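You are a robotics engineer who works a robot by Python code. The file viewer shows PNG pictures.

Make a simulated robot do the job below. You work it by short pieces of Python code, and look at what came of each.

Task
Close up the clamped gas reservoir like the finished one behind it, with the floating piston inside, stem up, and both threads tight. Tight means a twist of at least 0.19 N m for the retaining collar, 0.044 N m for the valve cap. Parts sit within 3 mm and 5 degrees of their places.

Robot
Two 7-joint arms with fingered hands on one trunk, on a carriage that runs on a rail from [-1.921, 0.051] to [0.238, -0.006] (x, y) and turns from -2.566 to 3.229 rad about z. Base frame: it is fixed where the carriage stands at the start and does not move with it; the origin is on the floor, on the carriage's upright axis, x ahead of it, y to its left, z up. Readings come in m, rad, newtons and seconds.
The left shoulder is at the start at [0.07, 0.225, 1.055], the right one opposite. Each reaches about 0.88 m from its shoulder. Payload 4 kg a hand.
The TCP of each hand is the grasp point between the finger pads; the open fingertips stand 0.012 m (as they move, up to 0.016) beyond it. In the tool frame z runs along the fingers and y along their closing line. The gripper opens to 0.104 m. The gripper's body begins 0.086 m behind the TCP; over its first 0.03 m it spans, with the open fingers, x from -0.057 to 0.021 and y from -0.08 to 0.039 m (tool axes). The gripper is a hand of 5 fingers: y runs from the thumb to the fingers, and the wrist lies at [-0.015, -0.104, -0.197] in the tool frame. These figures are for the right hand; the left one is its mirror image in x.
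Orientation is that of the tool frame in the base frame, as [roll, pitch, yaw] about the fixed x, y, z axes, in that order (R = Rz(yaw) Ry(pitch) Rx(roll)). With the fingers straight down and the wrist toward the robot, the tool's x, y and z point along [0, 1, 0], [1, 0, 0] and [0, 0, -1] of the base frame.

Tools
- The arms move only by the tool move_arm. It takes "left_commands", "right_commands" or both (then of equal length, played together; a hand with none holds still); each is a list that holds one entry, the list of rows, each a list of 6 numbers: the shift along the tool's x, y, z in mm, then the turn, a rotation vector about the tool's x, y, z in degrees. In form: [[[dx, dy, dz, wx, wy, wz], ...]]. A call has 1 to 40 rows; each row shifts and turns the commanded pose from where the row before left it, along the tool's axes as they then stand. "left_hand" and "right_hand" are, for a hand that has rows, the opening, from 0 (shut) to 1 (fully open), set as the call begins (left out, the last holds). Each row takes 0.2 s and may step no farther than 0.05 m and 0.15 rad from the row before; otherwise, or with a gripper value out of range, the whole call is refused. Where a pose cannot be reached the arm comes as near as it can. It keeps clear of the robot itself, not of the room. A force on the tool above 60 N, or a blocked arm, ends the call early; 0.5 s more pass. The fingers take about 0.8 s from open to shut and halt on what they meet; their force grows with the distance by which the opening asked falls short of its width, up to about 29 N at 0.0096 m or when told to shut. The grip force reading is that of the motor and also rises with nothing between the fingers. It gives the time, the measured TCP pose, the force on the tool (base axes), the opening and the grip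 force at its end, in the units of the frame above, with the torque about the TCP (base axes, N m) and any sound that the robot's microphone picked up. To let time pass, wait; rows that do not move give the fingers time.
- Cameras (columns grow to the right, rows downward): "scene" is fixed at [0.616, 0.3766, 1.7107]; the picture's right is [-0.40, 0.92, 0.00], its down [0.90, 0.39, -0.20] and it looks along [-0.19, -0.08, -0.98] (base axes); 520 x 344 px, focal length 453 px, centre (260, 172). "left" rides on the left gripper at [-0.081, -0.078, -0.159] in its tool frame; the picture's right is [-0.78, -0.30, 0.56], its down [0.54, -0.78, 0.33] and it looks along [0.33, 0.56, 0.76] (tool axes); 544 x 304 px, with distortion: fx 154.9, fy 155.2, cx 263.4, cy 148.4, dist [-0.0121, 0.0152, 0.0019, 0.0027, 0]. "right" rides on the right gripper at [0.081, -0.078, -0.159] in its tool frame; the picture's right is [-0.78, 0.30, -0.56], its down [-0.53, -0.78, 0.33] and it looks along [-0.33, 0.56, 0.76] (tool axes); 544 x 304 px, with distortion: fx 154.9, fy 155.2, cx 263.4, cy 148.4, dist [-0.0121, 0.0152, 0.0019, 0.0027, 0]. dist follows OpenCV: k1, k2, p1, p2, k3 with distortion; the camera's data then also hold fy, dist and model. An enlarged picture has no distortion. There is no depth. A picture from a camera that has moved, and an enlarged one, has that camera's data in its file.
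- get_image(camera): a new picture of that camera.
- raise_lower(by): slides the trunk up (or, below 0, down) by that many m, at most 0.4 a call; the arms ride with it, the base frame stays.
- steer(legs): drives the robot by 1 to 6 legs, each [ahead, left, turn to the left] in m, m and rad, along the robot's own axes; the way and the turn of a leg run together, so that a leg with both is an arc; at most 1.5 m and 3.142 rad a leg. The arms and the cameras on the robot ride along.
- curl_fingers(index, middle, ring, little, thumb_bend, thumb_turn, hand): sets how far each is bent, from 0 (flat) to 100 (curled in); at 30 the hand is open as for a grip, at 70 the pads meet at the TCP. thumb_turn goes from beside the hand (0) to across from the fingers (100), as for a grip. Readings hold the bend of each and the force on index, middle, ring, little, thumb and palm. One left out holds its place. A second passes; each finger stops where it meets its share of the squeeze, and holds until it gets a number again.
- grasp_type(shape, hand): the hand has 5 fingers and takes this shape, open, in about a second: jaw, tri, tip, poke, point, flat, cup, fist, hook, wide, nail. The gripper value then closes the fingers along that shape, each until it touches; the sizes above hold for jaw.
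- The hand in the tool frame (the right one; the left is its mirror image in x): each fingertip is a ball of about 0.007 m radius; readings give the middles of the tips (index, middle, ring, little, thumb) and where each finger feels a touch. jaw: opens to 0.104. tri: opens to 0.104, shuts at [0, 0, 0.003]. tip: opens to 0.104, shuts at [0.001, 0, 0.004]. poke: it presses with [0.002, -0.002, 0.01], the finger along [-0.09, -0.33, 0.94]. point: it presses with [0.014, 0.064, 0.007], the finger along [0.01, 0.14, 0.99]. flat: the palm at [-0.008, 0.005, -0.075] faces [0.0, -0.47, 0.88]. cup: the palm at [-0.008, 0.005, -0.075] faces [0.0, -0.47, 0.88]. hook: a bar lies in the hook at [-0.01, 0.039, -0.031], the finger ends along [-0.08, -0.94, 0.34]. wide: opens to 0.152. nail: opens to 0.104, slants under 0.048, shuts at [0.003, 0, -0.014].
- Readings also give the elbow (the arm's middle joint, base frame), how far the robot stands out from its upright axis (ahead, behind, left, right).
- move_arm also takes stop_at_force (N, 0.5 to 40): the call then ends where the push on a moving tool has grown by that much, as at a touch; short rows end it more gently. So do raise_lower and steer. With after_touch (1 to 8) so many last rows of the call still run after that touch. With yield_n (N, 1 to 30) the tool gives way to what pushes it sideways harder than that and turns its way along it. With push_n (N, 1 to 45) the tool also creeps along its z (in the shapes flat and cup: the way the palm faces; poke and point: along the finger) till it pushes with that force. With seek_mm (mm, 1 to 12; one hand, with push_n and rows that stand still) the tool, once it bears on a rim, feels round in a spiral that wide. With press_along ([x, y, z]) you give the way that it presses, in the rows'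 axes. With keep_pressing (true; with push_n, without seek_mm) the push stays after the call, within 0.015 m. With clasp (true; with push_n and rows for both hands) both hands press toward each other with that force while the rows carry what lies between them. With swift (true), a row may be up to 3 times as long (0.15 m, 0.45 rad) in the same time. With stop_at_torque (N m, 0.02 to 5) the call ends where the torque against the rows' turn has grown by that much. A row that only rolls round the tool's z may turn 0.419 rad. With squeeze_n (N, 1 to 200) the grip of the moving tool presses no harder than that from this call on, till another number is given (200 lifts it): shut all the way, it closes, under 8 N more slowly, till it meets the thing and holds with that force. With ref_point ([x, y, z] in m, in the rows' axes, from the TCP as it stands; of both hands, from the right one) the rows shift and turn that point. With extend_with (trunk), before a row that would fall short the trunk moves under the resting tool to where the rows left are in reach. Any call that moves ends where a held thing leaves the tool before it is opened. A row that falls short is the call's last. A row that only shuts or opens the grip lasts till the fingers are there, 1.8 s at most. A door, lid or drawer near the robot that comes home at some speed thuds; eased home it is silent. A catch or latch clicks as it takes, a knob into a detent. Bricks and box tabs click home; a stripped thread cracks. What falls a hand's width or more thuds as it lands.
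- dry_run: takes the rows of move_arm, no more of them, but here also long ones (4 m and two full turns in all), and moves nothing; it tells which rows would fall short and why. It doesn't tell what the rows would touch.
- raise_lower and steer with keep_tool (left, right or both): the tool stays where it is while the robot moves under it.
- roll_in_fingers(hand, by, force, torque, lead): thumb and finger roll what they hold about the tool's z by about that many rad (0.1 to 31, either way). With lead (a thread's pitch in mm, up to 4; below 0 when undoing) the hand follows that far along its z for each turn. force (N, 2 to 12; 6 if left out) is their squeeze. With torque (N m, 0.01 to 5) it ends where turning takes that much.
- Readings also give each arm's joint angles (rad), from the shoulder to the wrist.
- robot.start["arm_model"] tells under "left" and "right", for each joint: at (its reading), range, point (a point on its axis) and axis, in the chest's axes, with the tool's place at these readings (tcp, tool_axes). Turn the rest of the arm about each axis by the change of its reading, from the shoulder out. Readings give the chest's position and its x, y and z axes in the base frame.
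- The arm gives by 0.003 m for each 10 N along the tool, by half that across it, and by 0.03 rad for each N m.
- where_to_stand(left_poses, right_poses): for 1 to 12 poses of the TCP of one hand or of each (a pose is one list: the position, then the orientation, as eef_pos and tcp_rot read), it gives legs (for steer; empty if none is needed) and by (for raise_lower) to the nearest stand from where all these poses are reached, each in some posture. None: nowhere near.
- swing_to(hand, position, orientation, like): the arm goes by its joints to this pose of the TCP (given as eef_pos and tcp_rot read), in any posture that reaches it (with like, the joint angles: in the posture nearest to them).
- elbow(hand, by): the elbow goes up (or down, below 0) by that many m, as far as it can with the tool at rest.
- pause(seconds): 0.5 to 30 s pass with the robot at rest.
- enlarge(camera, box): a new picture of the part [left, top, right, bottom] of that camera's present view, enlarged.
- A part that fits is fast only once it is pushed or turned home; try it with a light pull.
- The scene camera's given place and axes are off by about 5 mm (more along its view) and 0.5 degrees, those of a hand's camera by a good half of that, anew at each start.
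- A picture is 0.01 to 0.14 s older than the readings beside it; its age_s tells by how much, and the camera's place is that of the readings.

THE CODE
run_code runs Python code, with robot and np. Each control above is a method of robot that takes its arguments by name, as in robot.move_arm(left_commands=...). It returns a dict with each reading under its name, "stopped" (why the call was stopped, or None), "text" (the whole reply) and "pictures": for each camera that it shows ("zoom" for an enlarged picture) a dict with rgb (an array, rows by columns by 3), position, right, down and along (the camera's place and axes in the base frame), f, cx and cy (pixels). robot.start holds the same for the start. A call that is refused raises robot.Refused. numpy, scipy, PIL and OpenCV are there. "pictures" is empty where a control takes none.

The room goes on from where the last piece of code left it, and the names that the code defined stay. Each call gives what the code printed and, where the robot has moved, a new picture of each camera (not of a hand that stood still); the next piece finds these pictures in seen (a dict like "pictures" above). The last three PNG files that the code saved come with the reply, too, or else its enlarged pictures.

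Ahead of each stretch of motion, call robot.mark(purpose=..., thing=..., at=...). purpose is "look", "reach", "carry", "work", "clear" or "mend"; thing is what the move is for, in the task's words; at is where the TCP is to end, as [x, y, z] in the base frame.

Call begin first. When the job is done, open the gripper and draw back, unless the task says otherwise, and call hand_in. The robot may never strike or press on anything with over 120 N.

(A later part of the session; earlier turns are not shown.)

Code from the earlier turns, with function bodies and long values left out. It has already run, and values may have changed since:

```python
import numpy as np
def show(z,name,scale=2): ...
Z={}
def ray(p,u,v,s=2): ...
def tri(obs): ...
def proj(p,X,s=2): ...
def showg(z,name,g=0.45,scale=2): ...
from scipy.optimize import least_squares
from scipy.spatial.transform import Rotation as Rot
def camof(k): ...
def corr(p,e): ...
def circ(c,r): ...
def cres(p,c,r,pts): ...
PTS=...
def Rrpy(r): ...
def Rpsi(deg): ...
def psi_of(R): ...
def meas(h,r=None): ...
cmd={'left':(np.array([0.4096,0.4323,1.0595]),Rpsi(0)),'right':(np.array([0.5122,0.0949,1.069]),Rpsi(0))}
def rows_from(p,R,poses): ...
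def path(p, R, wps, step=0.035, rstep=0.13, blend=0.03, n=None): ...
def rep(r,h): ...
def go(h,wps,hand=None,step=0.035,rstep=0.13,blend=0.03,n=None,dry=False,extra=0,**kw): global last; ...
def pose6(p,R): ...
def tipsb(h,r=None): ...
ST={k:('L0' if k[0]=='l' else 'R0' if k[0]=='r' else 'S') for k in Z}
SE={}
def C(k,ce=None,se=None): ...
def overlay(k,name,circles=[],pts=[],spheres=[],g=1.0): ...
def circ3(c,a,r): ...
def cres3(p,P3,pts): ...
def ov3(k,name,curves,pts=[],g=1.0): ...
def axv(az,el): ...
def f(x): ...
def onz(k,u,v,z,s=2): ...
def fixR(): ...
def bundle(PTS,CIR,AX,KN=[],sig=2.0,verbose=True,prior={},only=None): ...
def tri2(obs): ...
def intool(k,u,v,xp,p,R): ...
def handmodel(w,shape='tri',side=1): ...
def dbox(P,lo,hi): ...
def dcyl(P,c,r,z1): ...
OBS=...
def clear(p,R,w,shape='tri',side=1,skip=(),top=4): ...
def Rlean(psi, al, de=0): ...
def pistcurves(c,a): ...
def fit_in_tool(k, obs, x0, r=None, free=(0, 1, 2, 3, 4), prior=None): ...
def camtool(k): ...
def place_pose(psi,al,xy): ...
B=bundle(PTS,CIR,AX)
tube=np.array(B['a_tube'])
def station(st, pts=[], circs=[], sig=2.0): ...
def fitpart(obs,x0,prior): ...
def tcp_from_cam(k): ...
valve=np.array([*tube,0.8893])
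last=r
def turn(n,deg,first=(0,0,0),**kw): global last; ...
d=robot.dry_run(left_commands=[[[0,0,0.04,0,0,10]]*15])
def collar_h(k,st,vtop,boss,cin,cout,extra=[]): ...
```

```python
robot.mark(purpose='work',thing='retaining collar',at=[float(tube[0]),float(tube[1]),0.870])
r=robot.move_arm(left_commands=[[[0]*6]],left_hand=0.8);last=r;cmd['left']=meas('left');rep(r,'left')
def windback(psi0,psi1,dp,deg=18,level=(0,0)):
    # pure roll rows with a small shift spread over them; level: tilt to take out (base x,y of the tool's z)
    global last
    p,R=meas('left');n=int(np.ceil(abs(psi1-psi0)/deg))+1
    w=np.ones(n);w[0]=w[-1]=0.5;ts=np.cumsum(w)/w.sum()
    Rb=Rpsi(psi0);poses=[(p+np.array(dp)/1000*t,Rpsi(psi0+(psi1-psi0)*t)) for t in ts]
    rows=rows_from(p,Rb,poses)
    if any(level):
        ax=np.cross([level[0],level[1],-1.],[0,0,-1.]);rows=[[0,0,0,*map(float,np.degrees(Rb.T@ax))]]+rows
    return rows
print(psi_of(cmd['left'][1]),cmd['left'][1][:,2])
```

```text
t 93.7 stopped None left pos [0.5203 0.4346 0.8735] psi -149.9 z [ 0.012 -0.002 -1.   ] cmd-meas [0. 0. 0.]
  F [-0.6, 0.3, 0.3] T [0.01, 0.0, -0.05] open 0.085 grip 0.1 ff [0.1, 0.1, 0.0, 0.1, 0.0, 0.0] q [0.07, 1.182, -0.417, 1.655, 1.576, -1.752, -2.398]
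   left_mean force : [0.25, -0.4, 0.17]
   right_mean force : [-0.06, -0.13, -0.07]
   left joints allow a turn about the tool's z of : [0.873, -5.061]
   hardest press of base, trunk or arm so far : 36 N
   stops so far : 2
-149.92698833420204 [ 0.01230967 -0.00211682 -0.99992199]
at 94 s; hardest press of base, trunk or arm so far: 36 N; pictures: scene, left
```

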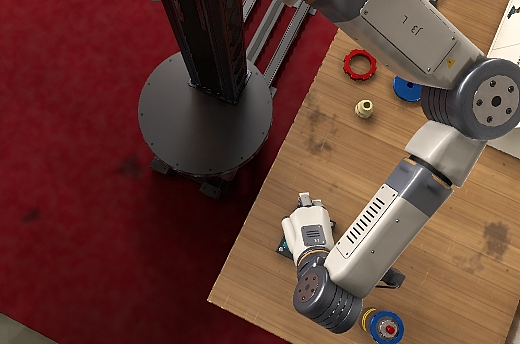

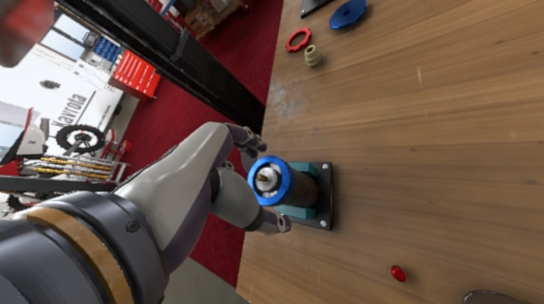

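```python
def rollrows(psi0,psi1,dp,deg,level=(0,0),ease=True):
    n=int(np.ceil(abs(psi1-psi0)/deg))+(1 if ease else 0)
    w=np.ones(n)
    if ease: w[0]=0.4;w[-1]=0.6
    d=(psi1-psi0)*w/w.sum();rows=[];psi=psi0
    for i,a in enumerate(d):
        R=Rpsi(psi);s=R.T@(np.array(dp,float)*w[i]/w.sum());rv=[0,0,-a]
        if i==0 and any(level):
            ax=np.degrees(R.T@np.cross([level[0],level[1],-1.],[0,0,-1.]));rv=[ax[0],ax[1],-a]
        rows.append([float(v) for v in (*s,*rv)]);psi+=a
    return rows
def mv(rows,**kw):
    global last
    r=robot.move_arm(left_commands=[rows],**kw);last=r;cmd['left']=meas('left');rep(r,'left');print('  elbow',r['left_elbow']);return r
rows=rollrows(-150,100,(-1.2,-1.0,-3.5),18,level=(0.006,-0.001))
print(robot.dry_run(left_commands=[rows])['text'])
r=mv(rows)
Z['l59']=show(robot.enlarge(camera='left',box=[225,135,335,230]),'l59.png');ST['l59']='L33'
```

```text
every row is in reach
left fingertips at the last pose, as now bent (base frame): [[0.515, 0.486, 0.863], [0.498, 0.484, 0.863], [0.493, 0.426, 0.923], [0.481, 0.423, 0.931], [0.525, 0.388, 0.864]]
t 97.3 stopped None left pos [0.5153 0.4365 0.8649] psi 100.2 z [ 0.003  0.003 -1.   ] cmd-meas [0. 0. 0.]
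  F [-0.2, -0.5, 0.5] T [0.0, -0.01, 0.0] open 0.085 grip 0.0 ff [0.0, 0.0, 0.0, 0.0, 0.0, 0.0] q [-0.284, 0.182, 0.272, 2.143, -0.421, -1.857, 1.405]
   left joints allow a turn about the tool's z of : [1.92, -0.698]
   hardest press of base, trunk or arm so far : 36 N
   stops so far : 2
  elbow [0.2158, 0.2834, 0.976]
at 97 s; hardest press of base, trunk or arm so far: 36 N; pictures: scene, left, l59.png
```

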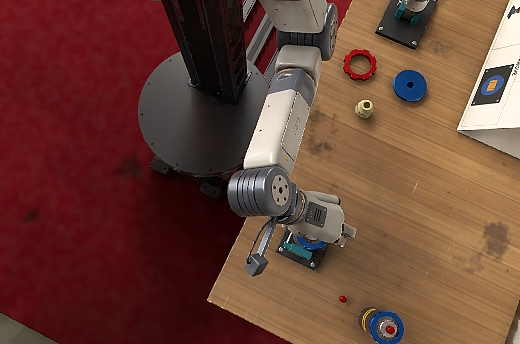

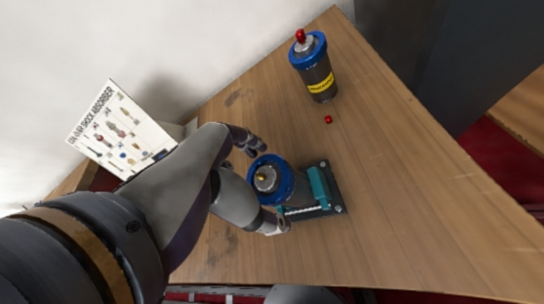

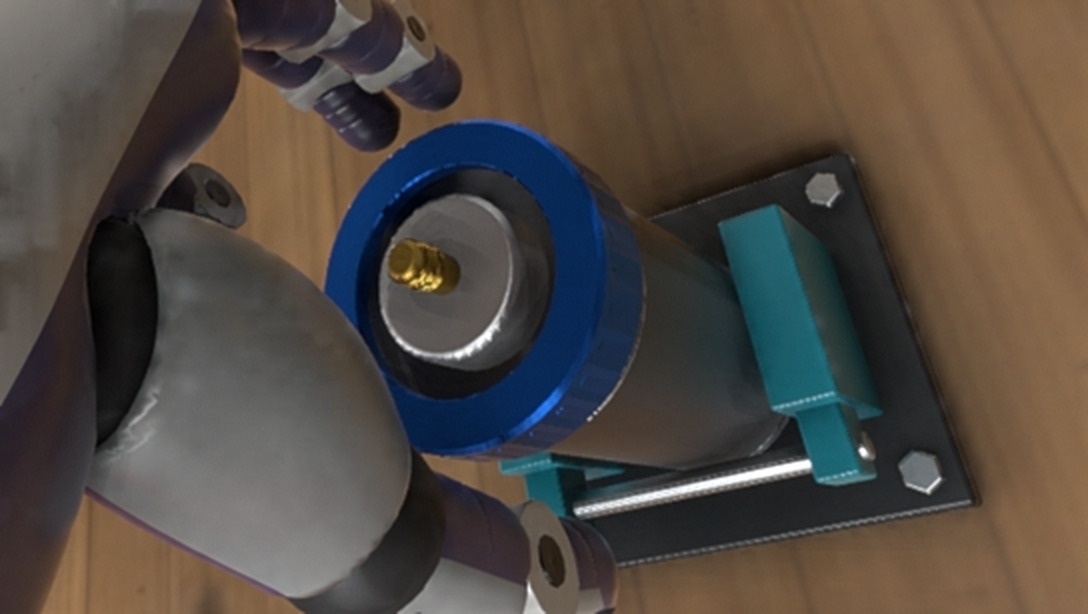

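```python
def stroke(deg=12,sq=6,tq=0.15,push=2,a0=100,a1=-150):
    r=mv([[0]*6],left_hand=0.0,squeeze_n=sq)
    rows=rollrows(a0,-20,(1.3,1.2,0),deg,ease=False)+rollrows(-20,a1,(1.2,-2.3,0),deg,ease=False)
    r=mv(rows,push_n=push,stop_at_torque=tq);return r
r=stroke()
Z['l60']=show(robot.enlarge(camera='left',box=[240,150,320,210]),'l60.png');ST['l60']='L34'
```

```text
t 99.5 stopped None left pos [0.5155 0.4376 0.8657] psi 99.9 z [-0.     0.002 -1.   ] cmd-meas [0. 0. 0.]
  F [-0.9, 0.2, 0.5] T [0.0, 0.0, 0.03] open 0.0532 grip 6.0 ff [2.7, 3.1, 0.1, 0.1, 5.2, 0.0] q [-0.283, 0.185, 0.271, 2.142, -0.419, -1.859, 1.4]
   left_mean force : [0.0, 0.18, 0.07]
   left_touch : [[-0.0093, 0.0277, 0.004], [0.0073, 0.0262, 0.0042], None, None, [-0.0006, -0.0305, 0.0029]]
   right_mean force : [-0.06, -0.01, 0.03]
   left joints allow a turn about the tool's z of : [1.92, -0.698]
   hardest press of base, trunk or arm so far : 36 N
   stops so far : 2
  elbow [0.2151, 0.2873, 0.9779]
t 104.1 stopped None left pos [0.5194 0.4339 0.863 ] psi -149.8 z [ 0.003  0.    -1.   ] cmd-meas [0. 0. 0.]
  F [2.6, -2.1, 0.9] T [0.0, 0.03, 0.02] open 0.0531 grip 6.4 ff [1.7, 4.3, 0.0, 0.0, 6.3, 0.0] q [0.079, 1.168, -0.44, 1.632, 1.564, -1.749, -2.407]
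   left_touch : [[-0.0068, 0.0276, 0.0044], [0.0073, 0.0274, 0.0036], None, None, [-0.0001, -0.0318, 0.0029]]
   left joints allow a turn about the tool's z of : [0.873, -5.061]
   hardest press of base, trunk or arm so far : 36 N
   stops so far : 2
  elbow [0.3167, 0.5276, 1.1626]
at 104 s; hardest press of base, trunk or arm so far: 36 N; pictures: scene, left, l60.png
```

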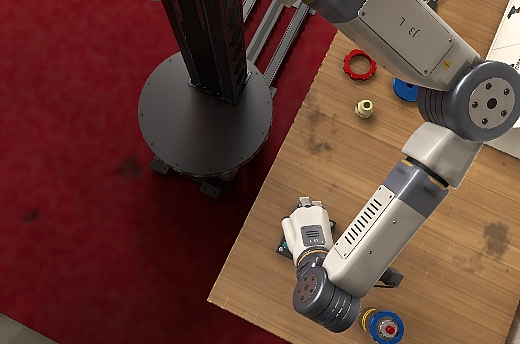

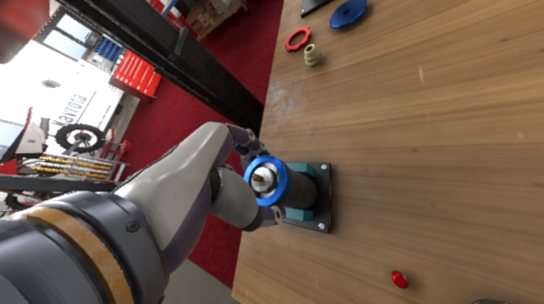

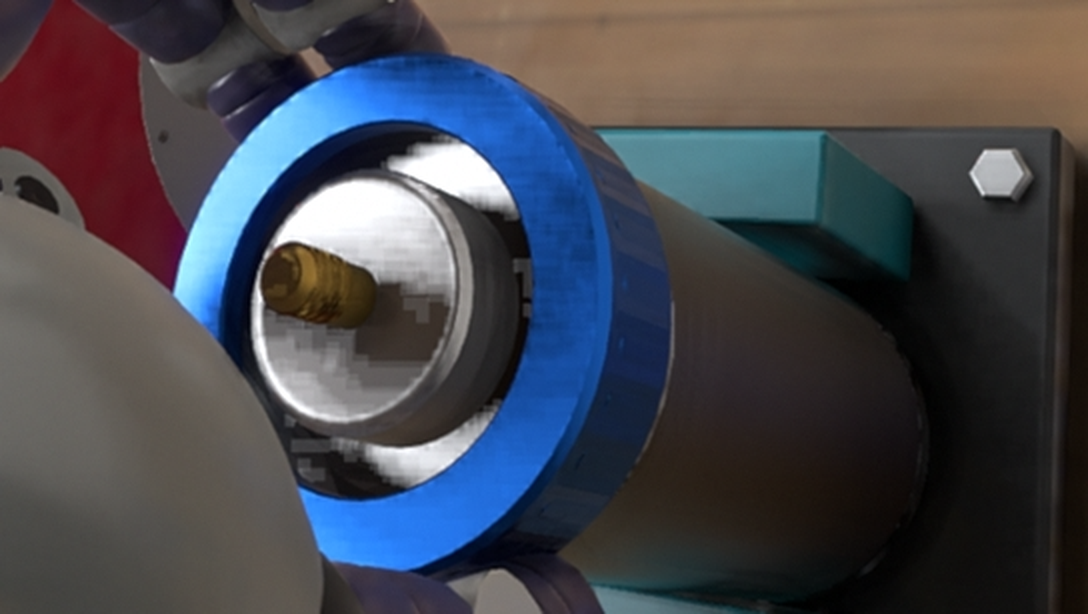

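```python
collar_h('l60','L34',(279,277),[(370,172),(298,201),(251,285),(256,367),(330,423),(405,397),(454,312),(438,212)],[(395,121),(480,152),(526,232),(530,318),(492,416),(422,481),(350,499),(222,340),(243,228),(308,148)],[(410,54),(520,98),(585,190),(601,302),(573,420),(502,514),(176,292),(210,180),(298,90)],[(B['p_b3'],1000,173)])
PTS['finred']+=[('l52',440,62)];PTS['red']+=[('l52',603,541)]
def fin_fit():
    def f(x):
        res=[]
        c=x[:2]
        res+=list(cres(C('s2'),[*c,x[2]],x[3],[(630,347),(781,500),(640,654),(495,495)])/2)
        res+=list(cres(C('l52'),[*c,x[2]],x[3],[(550,100),(530,160),(470,200),(420,205),(403,175)])/2)
        res+=list(cres(C('l2'),[*c,x[2]],x[3],[(411,225),(395,280),(330,321),(288,270)])/2)
        res+=list(cres(C('s2'),[*c,x[4]],x[5],[(650,402),(750,500),(655,604),(557,500)])/2)
        res+=list(cres(C('l52'),[*c,x[4]],x[5],[(515,92),(495,140),(440,168),(413,150),(490,77)])/2)
        res+=list(cres(C('l2'),[*c,x[4]],x[5],[(368,215),(355,260),(315,287),(290,265),(340,172)])/2)
        for k,u,v in PTS['finred']: res+=list((proj(C(k),[*c,x[6]])-[u,v])/2)
        return np.array(res)
    s=least_squares(f,[*B['a_fin'],0.855,0.021,0.864,0.014,0.881],x_scale=.001,loss='soft_l1');print(s.x.round(4),np.sqrt((s.fun**2).mean()))
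fin_fit()
```

```text
l60 collar top [0.8731 0.0211 0.0291] rms 0.88 [ 1.3 -3.2  3.7  1.1 -2.  -1. ]
[0.6173 0.6241 0.856  0.0209 0.8636 0.014  0.8824] 0.8926452193585952
at 104 s; hardest press of base, trunk or arm so far: 36 N; pictures: none, as the robot has not moved
```

```python
def back(psi0=-150,psi1=100,dp=(-2.5,1.1,1.0)):
    rows=[[0.]*6]+rollrows(psi0,psi1,dp,19)
    return mv(rows,left_hand=0.8)
for i in range(2):
    r=back()
    if r['stopped']: break
    r=stroke(deg=12 if i==0 else 10)
    if r['stopped']: break
Z['l61']=show(robot.enlarge(camera='left',box=[240,150,320,210]),'l61.png');ST['l61']='L35'
```

```text
t 109.7 stopped None left pos [0.5152 0.4373 0.8635] psi 100.1 z [ 0.002 -0.001 -1.   ] cmd-meas [0. 0. 0.]
  F [-0.1, -0.5, -0.2] T [0.01, -0.01, 0.02] open 0.0815 grip 0.1 ff [0.0, 0.1, 0.0, 0.1, 0.0, 0.0] q [-0.293, 0.211, 0.255, 2.136, -0.391, -1.864, 1.44]
   left joints allow a turn about the tool's z of : [1.92, -0.698]
   hardest press of base, trunk or arm so far : 36 N
   stops so far : 2
  elbow [0.2129, 0.2982, 0.9815]
t 111.2 stopped None left pos [0.5152 0.4378 0.8637] psi 99.9 z [-0.004 -0.    -1.   ] cmd-meas [0. 0. 0.]
  F [-0.2, 1.0, -0.4] T [0.02, 0.03, 0.02] open 0.0575 grip 6.0 ff [0.2, 0.7, 0.0, 0.1, 0.1, 0.0] q [-0.291, 0.215, 0.253, 2.135, -0.391, -1.868, 1.436]
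   left_mean force : [-0.16, 0.13, 0.16]
   left_touch : [None, [0.0067, 0.0264, 0.0042], None, None, None]
   right_mean force : [0.02, -0.01, -0.02]
   left joints allow a turn about the tool's z of : [1.92, -0.698]
   hardest press of base, trunk or arm so far : 36 N
   stops so far : 2
  elbow [0.2104, 0.2963, 0.9807]
t 116.2 stopped None left pos [0.5168 0.435  0.8587] psi -149.8 z [-0.003 -0.002 -1.   ] cmd-meas [0. 0. 0.]
  F [0.9, -0.2, -0.8] T [0.03, -0.07, 0.04] open 0.0523 grip 6.7 ff [1.9, 4.0, 0.0, 0.1, 4.6, 0.1] q [0.082, 1.155, -0.447, 1.614, 1.553, -1.752, -2.417]
   left_touch : [[-0.0082, 0.028, -0.0003], [0.0088, 0.026, -0.0004], None, None, [-0.0009, -0.0317, -0.0007]]
   left joints allow a turn about the tool's z of : [0.873, -2.094]
   hardest press of base, trunk or arm so far : 36 N
   stops so far : 2
  elbow [0.3188, 0.5253, 1.1562]
t 120.7 stopped None left pos [0.5142 0.4374 0.8606] psi 100.2 z [ 0.    -0.001 -1.   ] cmd-meas [0. 0. 0.]
  F [-0.1, -0.1, -0.5] T [0.02, 0.02, -0.03] open 0.0867 grip 0.1 ff [0.0, 0.0, 0.0, 0.0, 0.0, 0.0] q [-0.283, 0.162, 0.283, 2.126, -0.433, -1.833, 1.396]
   left joints allow a turn about the tool's z of : [1.92, -0.698]
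   hardest press of base, trunk or arm so far : 36 N
   stops so far : 2
  elbow [0.2136, 0.2807, 0.977]
t 123.3 stopped None left pos [0.5145 0.4372 0.8592] psi 100.1 z [-0.005 -0.005 -1.   ] cmd-meas [0. 0. 0.]
  F [-0.6, -0.2, 0.5] T [-0.01, 0.0, -0.01] open 0.0503 grip 5.8 ff [3.5, 2.9, 0.0, 0.0, 5.8, 0.0] q [-0.283, 0.162, 0.283, 2.126, -0.429, -1.836, 1.393]
   left_mean force : [-0.07, 0.1, -0.09]
   left_touch : [[-0.0081, 0.0283, 0.0009], [0.0074, 0.0244, 0.0015], None, None, [-0.0008, -0.0317, 0.0006]]
   right_mean force : [-0.15, 0.03, -0.07]
   left joints allow a turn about the tool's z of : [1.92, -0.698]
   hardest press of base, trunk or arm so far : 36 N
   stops so far : 2
  elbow [0.2137, 0.2799, 0.9753]
t 126.4 stopped stopped in row 10 (left hand): the torque grew by the amount asked; the commanded pose is now the measured one left pos [0.5185 0.4395 0.8537] psi 8.1 z [ 0.008  0.005 -1.   ] cmd-meas [0. 0. 0.]
  F [4.5, 1.0, -0.5] T [-0.01, 0.04, 0.0] open 0.0484 grip 6.3 ff [4.2, 4.3, 0.0, 0.1, 3.3, 0.1] q [-0.963, 0.817, 0.407, 2.122, 0.531, -0.661, 0.482]
   left_touch : [[-0.0078, 0.0278, 0.0015], [0.0084, 0.0246, 0.0038], None, None, [0.0009, -0.0296, -0.0049]]
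   left joints allow a turn about the tool's z of : [0.349, -2.443]
   hardest press of base, trunk or arm so far : 36 N
   stops so far : 2
   stopped in row 10 (left hand) : the torque grew by the amount asked; the commanded pose is now the measured one
  elbow [0.1135, 0.4711, 1.1587]
at 126 s; hardest press of base, trunk or arm so far: 36 N; pictures: scene, left, l61.png
```

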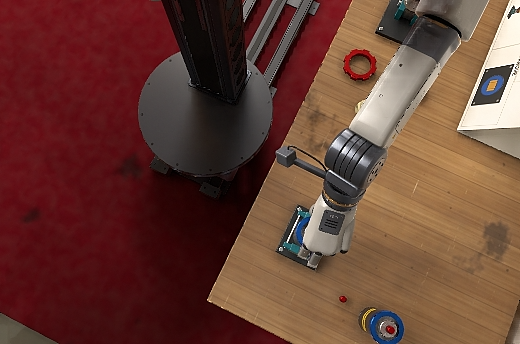

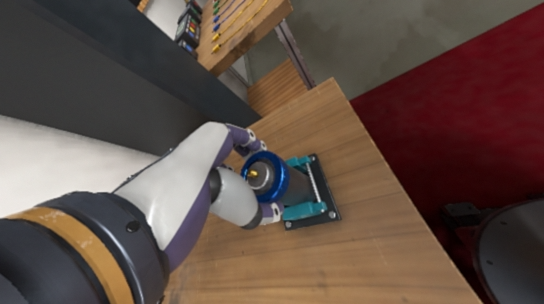

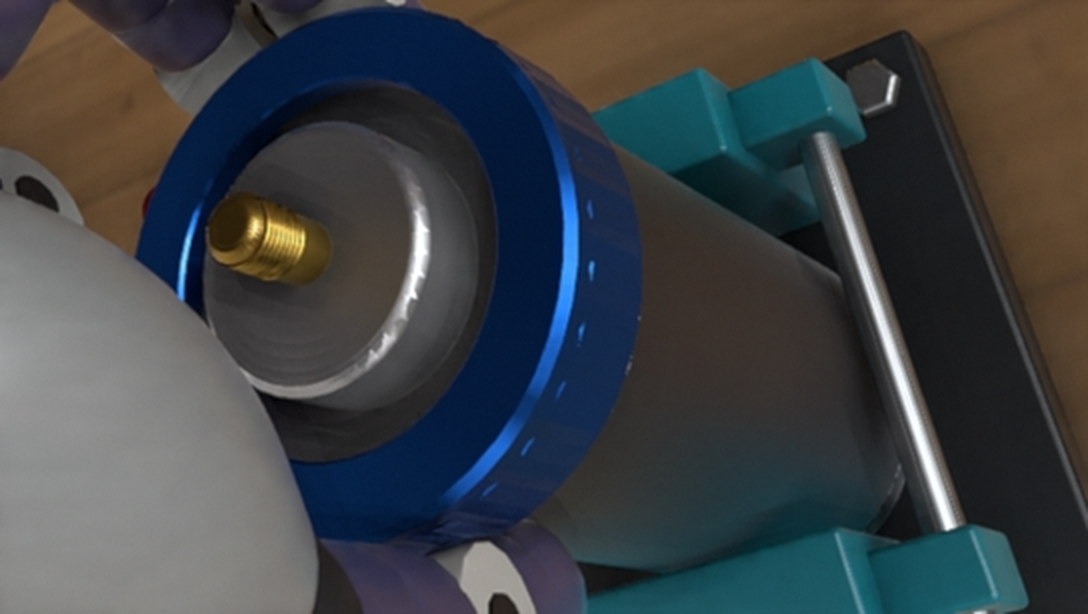

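```python
collar_h('l61','L35',(231,228),[(330,122),(258,152),(208,240),(212,320),(290,385),(365,352),(413,265),(398,163)],[(370,80),(450,112),(492,190),(495,275),(455,378),(385,445),(320,464),(186,280),(210,185),(280,104)],[(390,12),(500,55),(555,145),(563,260),(535,380),(465,478),(140,255),(175,150),(262,55)],[(B['p_b2'],871,88)])
print(last['left_fingertips'])
```

```text
l61 collar top [0.8719 0.0211 0.029 ] rms 0.71 [-0.4  0.4  0.4  1.  -0.8 -0.9]
[[-0.0094, 0.0323, 0.0036], [0.0099, 0.0301, 0.0041], [0.0245, -0.0036, -0.0665], [0.0373, -0.0056, -0.0702], [0.001, -0.0338, 0.003]]
at 126 s; hardest press of base, trunk or arm so far: 36 N; pictures: none, as the robot has not moved
```

```python
robot.mark(purpose='mend',thing='retaining collar',at=[float(tube[0]),float(tube[1]),0.868])
R=meas('left')[1];dl=R.T@np.array([0.5,-1.0,14.0])
r=mv([[0.]*6,[0.]*6,[*map(float,dl/2),0,0,0],[*map(float,dl/2),0,0,0]],left_hand=0.76)
print(robot.dry_run(left_commands=[rollrows(8,-150,(1.5,-2.3,-1),10,ease=False)])['text'])
Z['l62']=show(robot.enlarge(camera='left',box=[225,135,335,230]),'l62.png');ST['l62']='L36'
```

```text
t 129.4 stopped None left pos [0.5194 0.4375 0.8681] psi 8.4 z [ 0.007  0.003 -1.   ] cmd-meas [0. 0. 0.]
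  F [0.2, 0.0, 0.4] T [0.01, 0.0, 0.01] open 0.0803 grip 0.1 ff [0.1, 0.0, 0.0, 0.1, 0.1, 0.0] q [-0.988, 0.82, 0.449, 2.162, 0.548, -0.693, 0.49]
   left joints allow a turn about the tool's z of : [0.349, -2.269]
   hardest press of base, trunk or arm so far : 36 N
   stops so far : 2
  elbow [0.1072, 0.4732, 1.1662]
every row is in reach
left fingertips at the last pose, as now bent (base frame): [[0.475, 0.42, 0.862], [0.484, 0.404, 0.862], [0.538, 0.418, 0.922], [0.545, 0.409, 0.928], [0.561, 0.46, 0.863]]
at 129 s; hardest press of base, trunk or arm so far: 36 N; pictures: scene, left, l62.png
```

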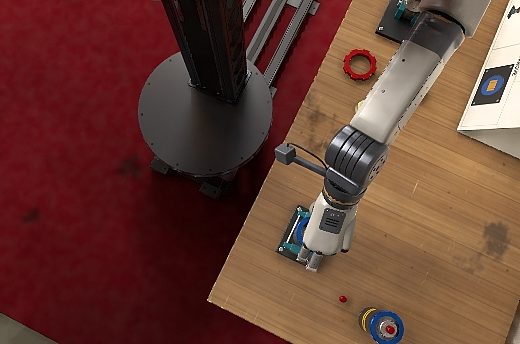

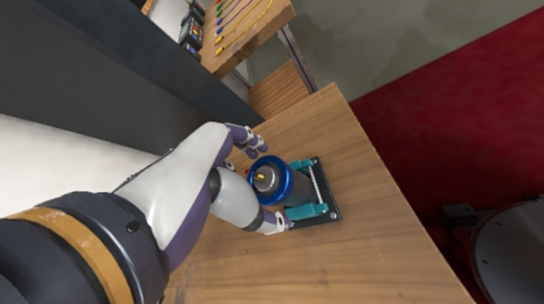

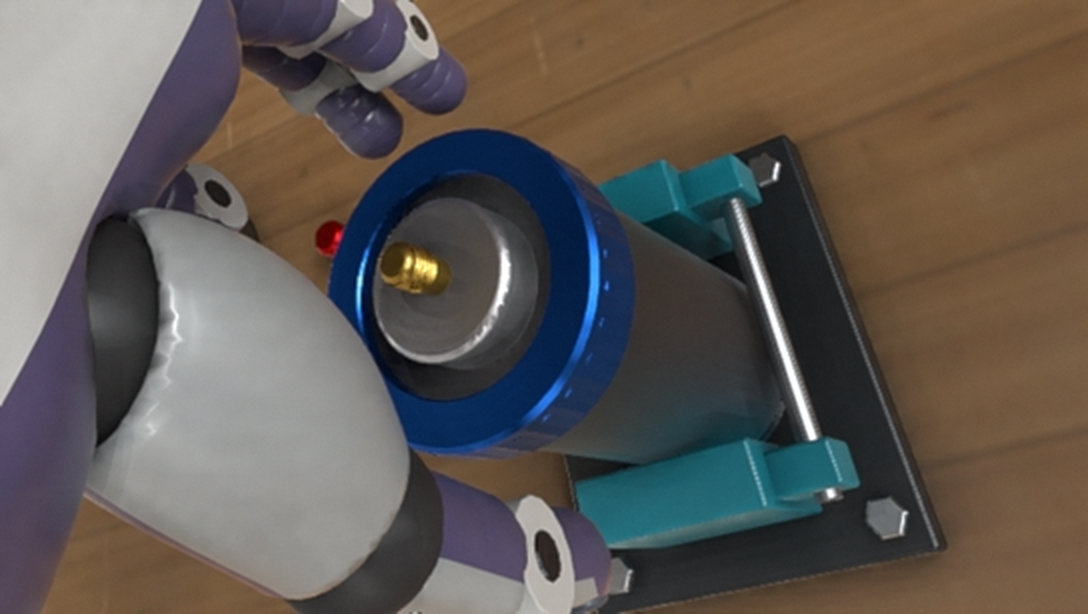

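```python
robot.mark(purpose='work',thing='retaining collar',at=[float(tube[0]),float(tube[1]),0.866])
def grip(sq=8):
    r=mv([[0]*6],left_hand=0.0,squeeze_n=sq)
    ff=r['left_finger forces']
    if ff[4]<0.5*sq: r=mv([[0]*6]*2)
    return r
r=grip()
r=mv(rollrows(8,-150,(1.3,-2.0,-0.6),10,ease=False),stop_at_torque=0.15)
Z['l63']=show(robot.enlarge(camera='left',box=[240,150,320,210]),'l63.png');ST['l63']='L37'
```

```text
t 131.3 stopped None left pos [0.5199 0.4379 0.868 ] psi 8.4 z [ 0.007  0.005 -1.   ] cmd-meas [0. 0. 0.]
  F [2.5, 0.7, -0.2] T [-0.04, 0.01, 0.01] open 0.0535 grip 8.1 ff [3.7, 4.4, 0.0, 0.0, 6.4, 0.1] q [-0.986, 0.822, 0.449, 2.161, 0.548, -0.693, 0.49]
   left_mean force : [0.73, 0.16, -0.13]
   left_touch : [[-0.0074, 0.0299, 0.0042], [0.0071, 0.029, 0.0042], None, None, [-0.0006, -0.0303, 0.0033]]
   right_mean force : [0.15, 0.03, 0.1]
   left joints allow a turn about the tool's z of : [0.349, -2.269]
   hardest press of base, trunk or arm so far : 36 N
   stops so far : 2
  elbow [0.1069, 0.4722, 1.1636]
t 135.0 stopped None left pos [0.5191 0.4349 0.8689] psi -149.6 z [ 0.004  0.    -1.   ] cmd-meas [0. 0. 0.]
  F [1.7, -3.2, 0.2] T [-0.04, 0.04, 0.03] open 0.0533 grip 8.2 ff [3.0, 4.7, 0.0, 0.0, 7.0, 0.0] q [0.049, 1.147, -0.377, 1.635, 1.545, -1.785, -2.402]
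   left_touch : [[-0.007, 0.0275, 0.0039], [0.0084, 0.0283, 0.0041], None, None, [-0.0006, -0.0306, 0.0032]]
   left joints allow a turn about the tool's z of : [0.873, -5.061]
   hardest press of base, trunk or arm so far : 36 N
   stops so far : 2
  elbow [0.3142, 0.5286, 1.1588]
at 135 s; hardest press of base, trunk or arm so far: 36 N; pictures: scene, left, l63.png
```

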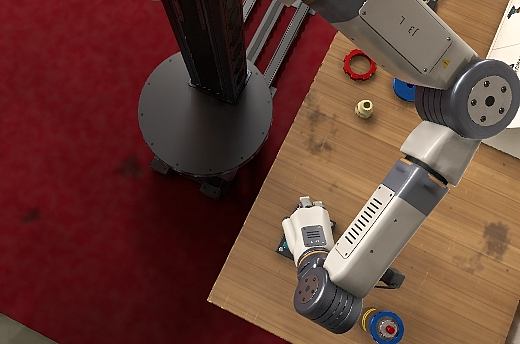

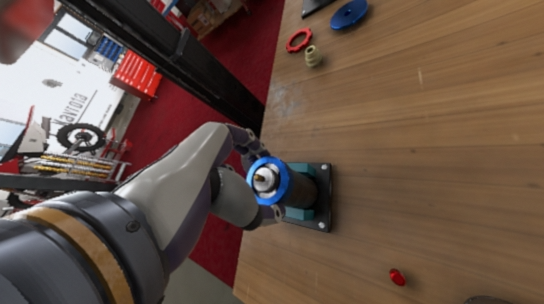

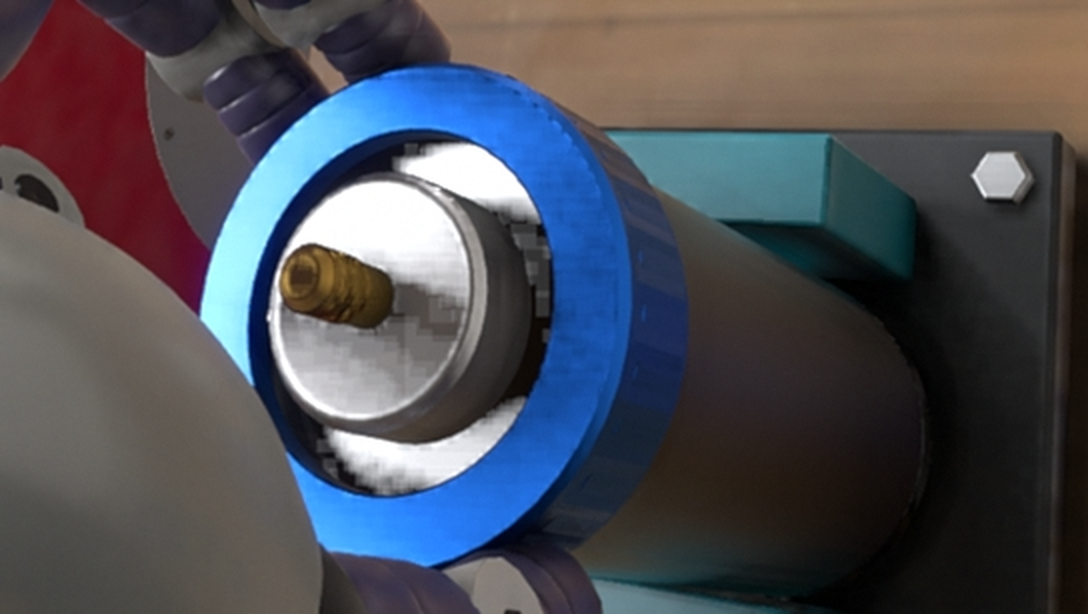

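```python
collar_h('l63','L37',(299,277),[(385,174),(315,203),(271,285),(276,366),(348,421),(422,395),(471,312),(455,213)],[(418,129),(502,160),(547,237),(551,322),(514,417),(446,480),(374,496),(286,457),(249,345),(270,233),(334,155)],[(435,64),(542,106),(605,197),(620,305),(593,420),(524,512),(204,295),(239,187),(324,100)],[(B['p_b3'],1001,176)])
r=back(dp=(-2.5,1.1,-0.5))
r=grip()
r=mv(rollrows(100,-20,(1.3,1.2,-0.5),9,ease=False)+rollrows(-20,-150,(1.2,-2.3,-0.6),9,ease=False),stop_at_torque=0.13)
Z['l64']=show(robot.enlarge(camera='left',box=[240,150,320,210]),'l64.png');ST['l64']='L38'
```

```text
l63 collar top [0.8715 0.0212 0.029 ] rms 0.83 [ 1.1 -3.7  3.6  1.8 -1.2 -1.4]
t 139.4 stopped None left pos [0.5161 0.4386 0.8698] psi 100.3 z [ 0.008  0.005 -1.   ] cmd-meas [0. 0. 0.]
  F [-0.6, -1.2, 0.3] T [0.0, -0.02, -0.01] open 0.0847 grip 0.0 ff [0.1, 0.1, 0.0, 0.0, 0.0, 0.1] q [-0.286, 0.213, 0.258, 2.145, -0.398, -1.873, 1.435]
   left joints allow a turn about the tool's z of : [1.92, -0.698]
   hardest press of base, trunk or arm so far : 36 N
   stops so far : 2
  elbow [0.2101, 0.2967, 0.9826]
t 141.3 stopped None left pos [0.5179 0.4377 0.8682] psi 100.2 z [ 0.004  0.002 -1.   ] cmd-meas [0. 0. 0.]
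  F [-1.3, 0.0, -0.2] T [0.02, -0.01, 0.02] open 0.0529 grip 8.0 ff [4.0, 3.5, 0.1, 0.0, 7.2, 0.0] q [-0.284, 0.213, 0.257, 2.143, -0.398, -1.876, 1.433]
   left_mean force : [-0.19, 0.26, -0.07]
   left_touch : [[-0.0085, 0.0282, 0.0043], [0.0058, 0.0275, 0.0041], None, None, [0.0001, -0.0321, 0.0026]]
   right_mean force : [-0.04, 0.08, 0.26]
   left joints allow a turn about the tool's z of : [1.92, -0.698]
   hardest press of base, trunk or arm so far : 36 N
   stops so far : 2
  elbow [0.2104, 0.2972, 0.9808]
t 147.6 stopped None left pos [0.5207 0.434  0.8688] psi -149.8 z [ 0.006 -0.003 -1.   ] cmd-meas [0. 0. 0.]
  F [-0.5, -3.7, -0.1] T [-0.02, 0.03, 0.03] open 0.0524 grip 8.2 ff [4.3, 5.2, 0.0, 0.0, 7.2, 0.0] q [0.047, 1.147, -0.379, 1.639, 1.545, -1.78, -2.405]
   left_touch : [[-0.0072, 0.0284, 0.004], [0.0081, 0.0267, 0.005], None, None, [-0.0013, -0.0311, 0.0031]]
   left joints allow a turn about the tool's z of : [0.873, -5.061]
   hardest press of base, trunk or arm so far : 36 N
   stops so far : 2
  elbow [0.311, 0.5249, 1.1597]
at 148 s; hardest press of base, trunk or arm so far: 36 N; pictures: scene, l64.png
```

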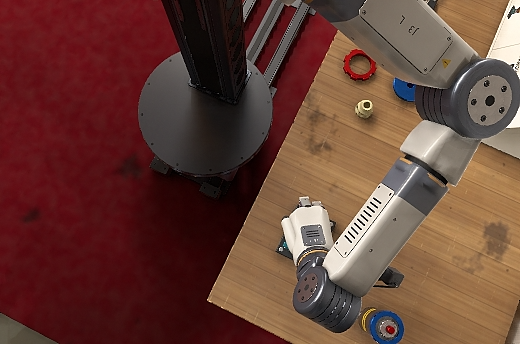

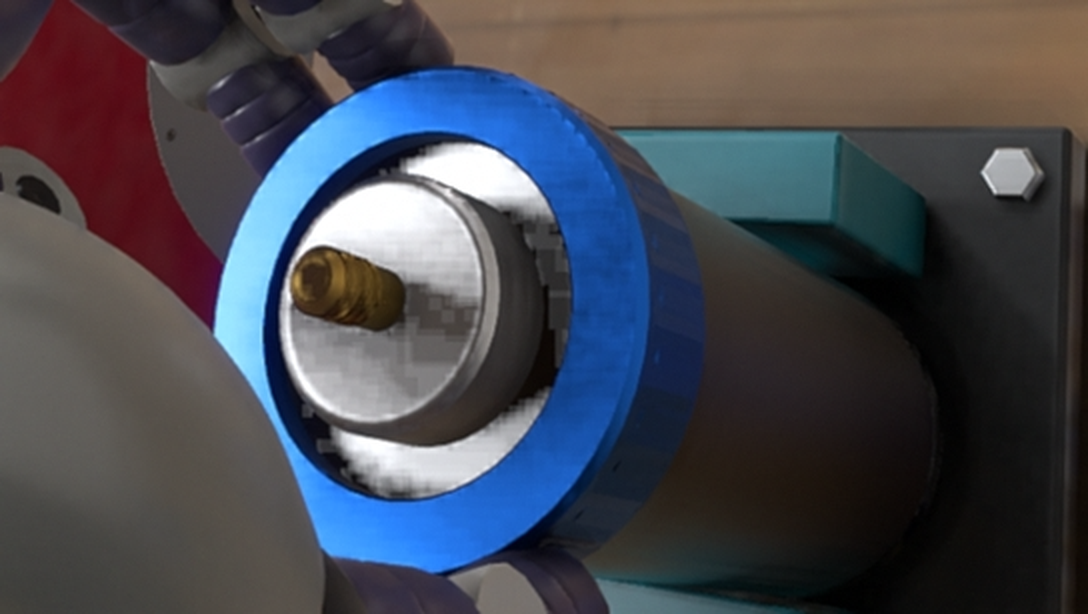

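```python
collar_h('l64','L38',(310,280),[(396,177),(326,206),(282,288),(287,369),(359,424),(433,398),(482,315),(466,216)],[(436,132),(520,163),(566,240),(570,325),(532,421),(464,484),(392,500),(302,461),(265,349),(286,237),(351,158)],[(452,68),(560,110),(623,200),(638,309),(610,424),(541,516),(217,299),(253,191),(340,104)],[(B['p_b3'],1011,172)])
r=back(dp=(-2.5,1.1,-2.5))
r=grip()
r=mv(rollrows(100,-20,(1.3,1.2,-0.5),7,ease=False)+rollrows(-20,-150,(1.2,-2.3,-0.6),7,ease=False),stop_at_torque=0.13)
Z['l65']=show(robot.enlarge(camera='left',box=[240,150,320,210]),'l65.png');ST['l65']='L39'
```

```text
l64 collar top [0.8703 0.0213 0.0291] rms 0.84 [ 0.4 -2.9  1.6  1.7 -1.3 -1.2]
t 152.6 stopped None left pos [0.518  0.438  0.8652] psi 100.6 z [ 0.005  0.004 -1.   ] cmd-meas [0. 0. 0.]
  F [0.3, -0.2, -0.7] T [0.03, 0.0, 0.01] open 0.0849 grip 0.1 ff [0.0, 0.0, 0.0, 0.0, 0.0, 0.0] q [-0.272, 0.166, 0.283, 2.136, -0.435, -1.85, 1.393]
   left joints allow a turn about the tool's z of : [1.92, -0.698]
   hardest press of base, trunk or arm so far : 36 N
   stops so far : 2
  elbow [0.2142, 0.2797, 0.9738]
t 155.1 stopped None left pos [0.5169 0.4382 0.8651] psi 100.3 z [ 0.006  0.003 -1.   ] cmd-meas [0. 0. 0.]
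  F [-1.1, 0.5, 1.7] T [-0.01, 0.0, 0.04] open 0.0525 grip 7.4 ff [3.8, 4.2, 0.0, 0.0, 7.1, 0.0] q [-0.274, 0.168, 0.283, 2.135, -0.435, -1.847, 1.391]
   left_mean force : [-0.2, 0.31, 0.2]
   left_touch : [[-0.0076, 0.0271, 0.0043], [0.0075, 0.0258, 0.0044], None, None, [-0.0006, -0.031, 0.003]]
   right_mean force : [-0.08, -0.09, -0.01]
   left joints allow a turn about the tool's z of : [1.92, -0.698]
   hardest press of base, trunk or arm so far : 36 N
   stops so far : 2
  elbow [0.2145, 0.2826, 0.9749]
t 162.1 stopped stopped in row 33 (left hand): the torque grew by the amount asked; the commanded pose is now the measured one left pos [0.5201 0.4344 0.8651] psi -110.1 z [ 0.011 -0.003 -1.   ] cmd-meas [0. 0. 0.]
  F [0.7, -2.1, 1.2] T [-0.04, 0.06, -0.1] open 0.0521 grip 8.4 ff [4.2, 5.7, 0.1, 0.0, 7.3, 0.0] q [-0.302, 1.21, -0.082, 1.63, 1.808, -1.429, -1.997]
   left_touch : [[-0.0067, 0.0264, 0.0044], [0.0068, 0.0269, 0.0038], None, None, [0.0002, -0.0327, 0.0032]]
   left joints allow a turn about the tool's z of : [1.571, -4.363]
   hardest press of base, trunk or arm so far : 36 N
   stops so far : 2
   stopped in row 33 (left hand) : the torque grew by the amount asked; the commanded pose is now the measured one
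  elbow [0.2706, 0.536, 1.1803]
at 162 s; hardest press of base, trunk or arm so far: 36 N; pictures: scene, left, l65.png
```

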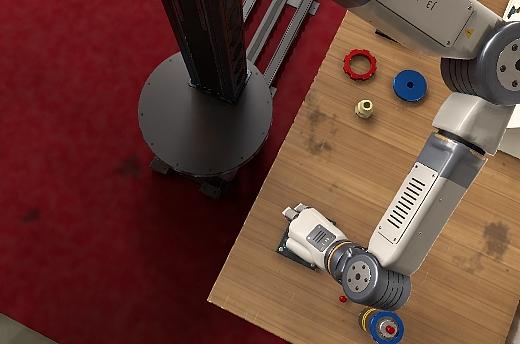

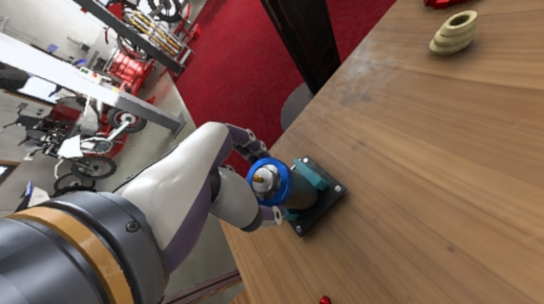

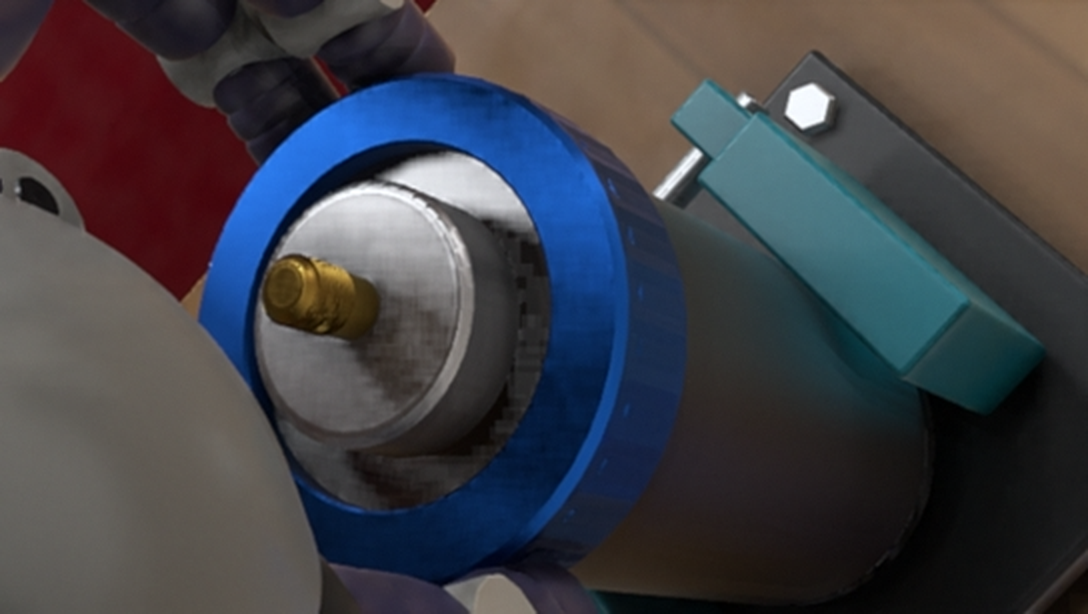

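```python
collar_h('l65','L39',(283,289),[(370,186),(300,215),(256,297),(261,378),(333,434),(408,408),(458,324),(441,225)],[(415,142),(500,174),(546,250),(550,335),(512,432),(444,495),(372,511),(246,358),(267,246),(331,168)],[(432,76),(540,119),(602,210),(616,318),(588,434),(520,526),(200,305),(235,197),(322,110)],[(B['p_b1'],808,107)])
def tz(r): return r['left_wrist_torque'][2]
r=mv([[0,0,0,0,0,2.]]*3,squeeze_n=14,left_hand=0.0)
log=[(psi_of(meas('left')[1]),tz(r))]
for i in range(5):
    if tz(r)>0.2: break
    r=mv([[0,0,0,0,0,2.]]*2);log.append((psi_of(meas('left')[1]),tz(r)))
print(log)
Z['l66']=show(robot.enlarge(camera='left',box=[240,150,320,210]),'l66.png');ST['l66']='L40'
```

```text
l65 collar top [0.8695 0.0212 0.0291] rms 0.82 [ 1.5 -3.5  0.8  2.1 -0.7 -1.4]
t 163.3 stopped None left pos [0.5206 0.4343 0.8657] psi -115.8 z [ 0.008 -0.009 -1.   ] cmd-meas [0. 0. 0.]
  F [-0.3, -2.9, -1.4] T [0.01, -0.03, 0.17] open 0.0514 grip 13.9 ff [8.1, 8.1, 0.0, 0.0, 11.8, 0.1] q [-0.225, 1.197, -0.138, 1.614, 1.775, -1.497, -2.056]
   left_touch : [[-0.0067, 0.0281, 0.004], [0.007, 0.0272, 0.0037], None, None, [-0.0033, -0.0324, 0.0023]]
   left joints allow a turn about the tool's z of : [1.571, -4.538]
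   hardest press of base, trunk or arm so far : 36 N
   stops so far : 2
  elbow [0.2815, 0.5369, 1.1757]
t 164.1 stopped None left pos [0.5201 0.4345 0.8659] psi -119.2 z [ 0.01 -0.   -1.  ] cmd-meas [0. 0. 0.]
  F [-0.9, -4.8, 0.0] T [0.01, -0.01, 0.29] open 0.0516 grip 14.4 ff [7.7, 9.4, 0.1, 0.0, 11.7, 0.0] q [-0.195, 1.196, -0.164, 1.62, 1.751, -1.525, -2.086]
   left_touch : [[-0.0058, 0.0274, 0.004], [0.0066, 0.0271, 0.0046], None, None, [-0.0029, -0.0309, 0.0032]]
   left joints allow a turn about the tool's z of : [1.396, -4.538]
   hardest press of base, trunk or arm so far : 36 N
   stops so far : 2
  elbow [0.2816, 0.5319, 1.1756]
[(np.float64(-115.7859952792046), 0.17), (np.float64(-119.16118353047374), 0.29)]
at 164 s; hardest press of base, trunk or arm so far: 36 N; pictures: scene, left, l66.png
```

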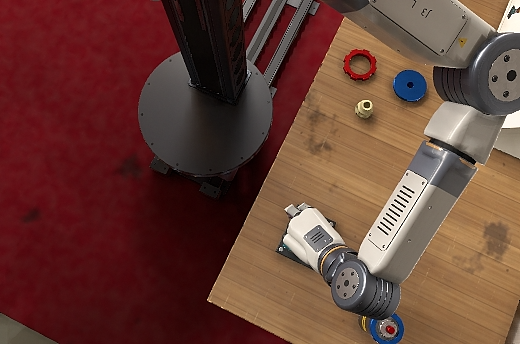

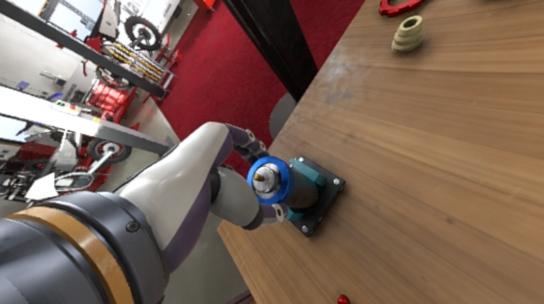

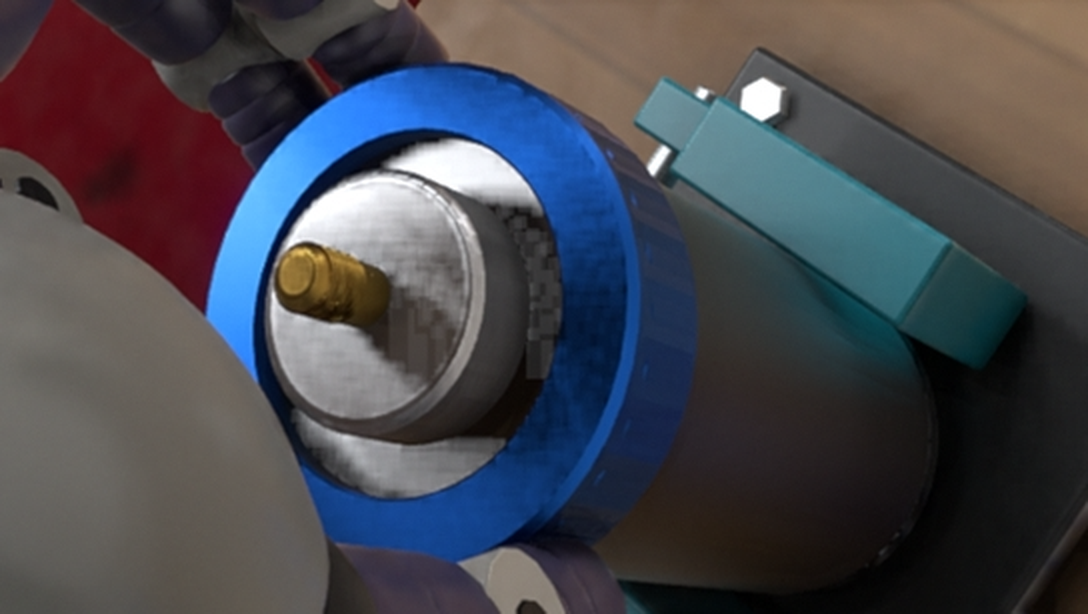

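```python
r=robot.pause(seconds=0.5);last=r;print(r['left_wrist_torque'],r.get('heard'))
OBS['tube']=lambda P:np.minimum(np.minimum(dcyl(P,tube,0.0305,0.8695),dcyl(P,tube,0.015,0.877)),dcyl(P,tube,0.004,0.8895))
fa=np.array([0.6175,0.6242])
OBS['fin']=lambda P:np.minimum(np.minimum(dcyl(P,fa,0.0305,0.856),dcyl(P,fa,0.015,0.864)),dcyl(P,fa,0.0065,0.8825))
rc=np.array(B['a_redax'])
for ps in (110,120,130,140,150,160):
    print(ps,clear(np.array([*rc,0.752]),Rpsi(ps),0.026,skip=('red','table'),top=3))
```

```text
[-0.04, 0.0, 0.27] None
110 [(1.4, 'fin', 'finger'), (44.3, 'tube', 'wrist'), (48.7, 'plate', 'thumb')]
120 [(4.9, 'fin', 'finger'), (47.9, 'tube', 'palm'), (54.1, 'plate', 'thumb')]
130 [(8.5, 'fin', 'finger'), (53.2, 'tube', 'palm'), (57.1, 'plate', 'curled')]
140 [(12.4, 'fin', 'palm'), (53.0, 'plate', 'curled'), (56.7, 'tube', 'palm')]
150 [(16.5, 'fin', 'palm'), (49.9, 'plate', 'curled'), (54.1, 'jawE', 'curled')]
160 [(19.4, 'fin', 'palm'), (48.3, 'plate', 'curled'), (51.9, 'tube', 'palm')]
at 165 s; hardest press of base, trunk or arm so far: 36 N; pictures: scene
```

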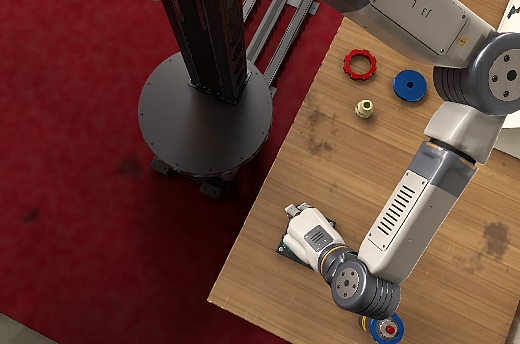

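```python
robot.mark(purpose='clear',thing='retaining collar',at=[0.52,0.436,0.912])
p,R=meas('left');ps=psi_of(R)-0.5
tilt=Rot.from_rotvec(np.cross([0,0,-1.],[0.006,-0.002,-1.])).as_matrix()
cmd['left']=(p,tilt@Rpsi(ps))
rows=[[0.]*6]+rows_from(*cmd['left'],path(*cmd['left'],[(p+[0,0,0.047],Rpsi(ps+12))],n=3))
r=mv(rows,left_hand=0.7)
cmd['left']=(meas('left')[0],Rpsi(ps+12))
Z['l67']=show(robot.enlarge(camera='left',box=[245,150,325,225]),'l67.png');ST['l67']='L41'
Rr=Rpsi(150)
tr=np.array([*rc,0.79])+Rr@np.array([0.0006,0.001,0])
wps=[([0.53,0.45,0.925],Rpsi(-20)),([0.56,0.49,0.925],Rpsi(80)),([tr[0]-0.002,tr[1]-0.012,0.905],Rr),([tr[0],tr[1]-0.004,0.84],Rr),(tr,Rr)]
P=path(*cmd['left'],wps,step=0.026,rstep=0.28,blend=0.015)
print(len(P),[clear(p,R,0.03,top=1)[0][0] for p,R in P])
d=go('left',wps,step=0.026,rstep=0.28,blend=0.015,dry=True)
```

```text
t 166.5 stopped None left pos [0.5203 0.4374 0.9139] psi -108.2 z [ 0.006  0.004 -1.   ] cmd-meas [0. 0. 0.]
  F [-0.2, -0.3, 1.1] T [0.0, 0.02, -0.01] open 0.0754 grip 0.1 ff [0.1, 0.1, 0.1, 0.0, 0.1, 0.0] q [-0.515, 1.323, 0.14, 1.73, 1.922, -1.408, -1.925]
   left joints allow a turn about the tool's z of : [1.745, -4.189]
   hardest press of base, trunk or arm so far : 36 N
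   stops so far : 2
  elbow [0.2632, 0.5473, 1.2241]
22 [15.8, 16.7, 18.8, 22.0, 26.2, 26.7, 26.5, 26.3, 27.2, 30.0, 35.2, 43.0, 47.7, 57.0, 70.9, 62.3, 51.1, 36.0, 29.5, 26.9, 21.4, 18.4]
every row is in reach
left fingertips at the last pose, as now bent (base frame): [[0.569, 0.581, 0.785], [0.56, 0.565, 0.785], [0.595, 0.526, 0.844], [0.59, 0.515, 0.851], [0.64, 0.529, 0.786]]
at 167 s; hardest press of base, trunk or arm so far: 36 N; pictures: scene, left, l67.png
```

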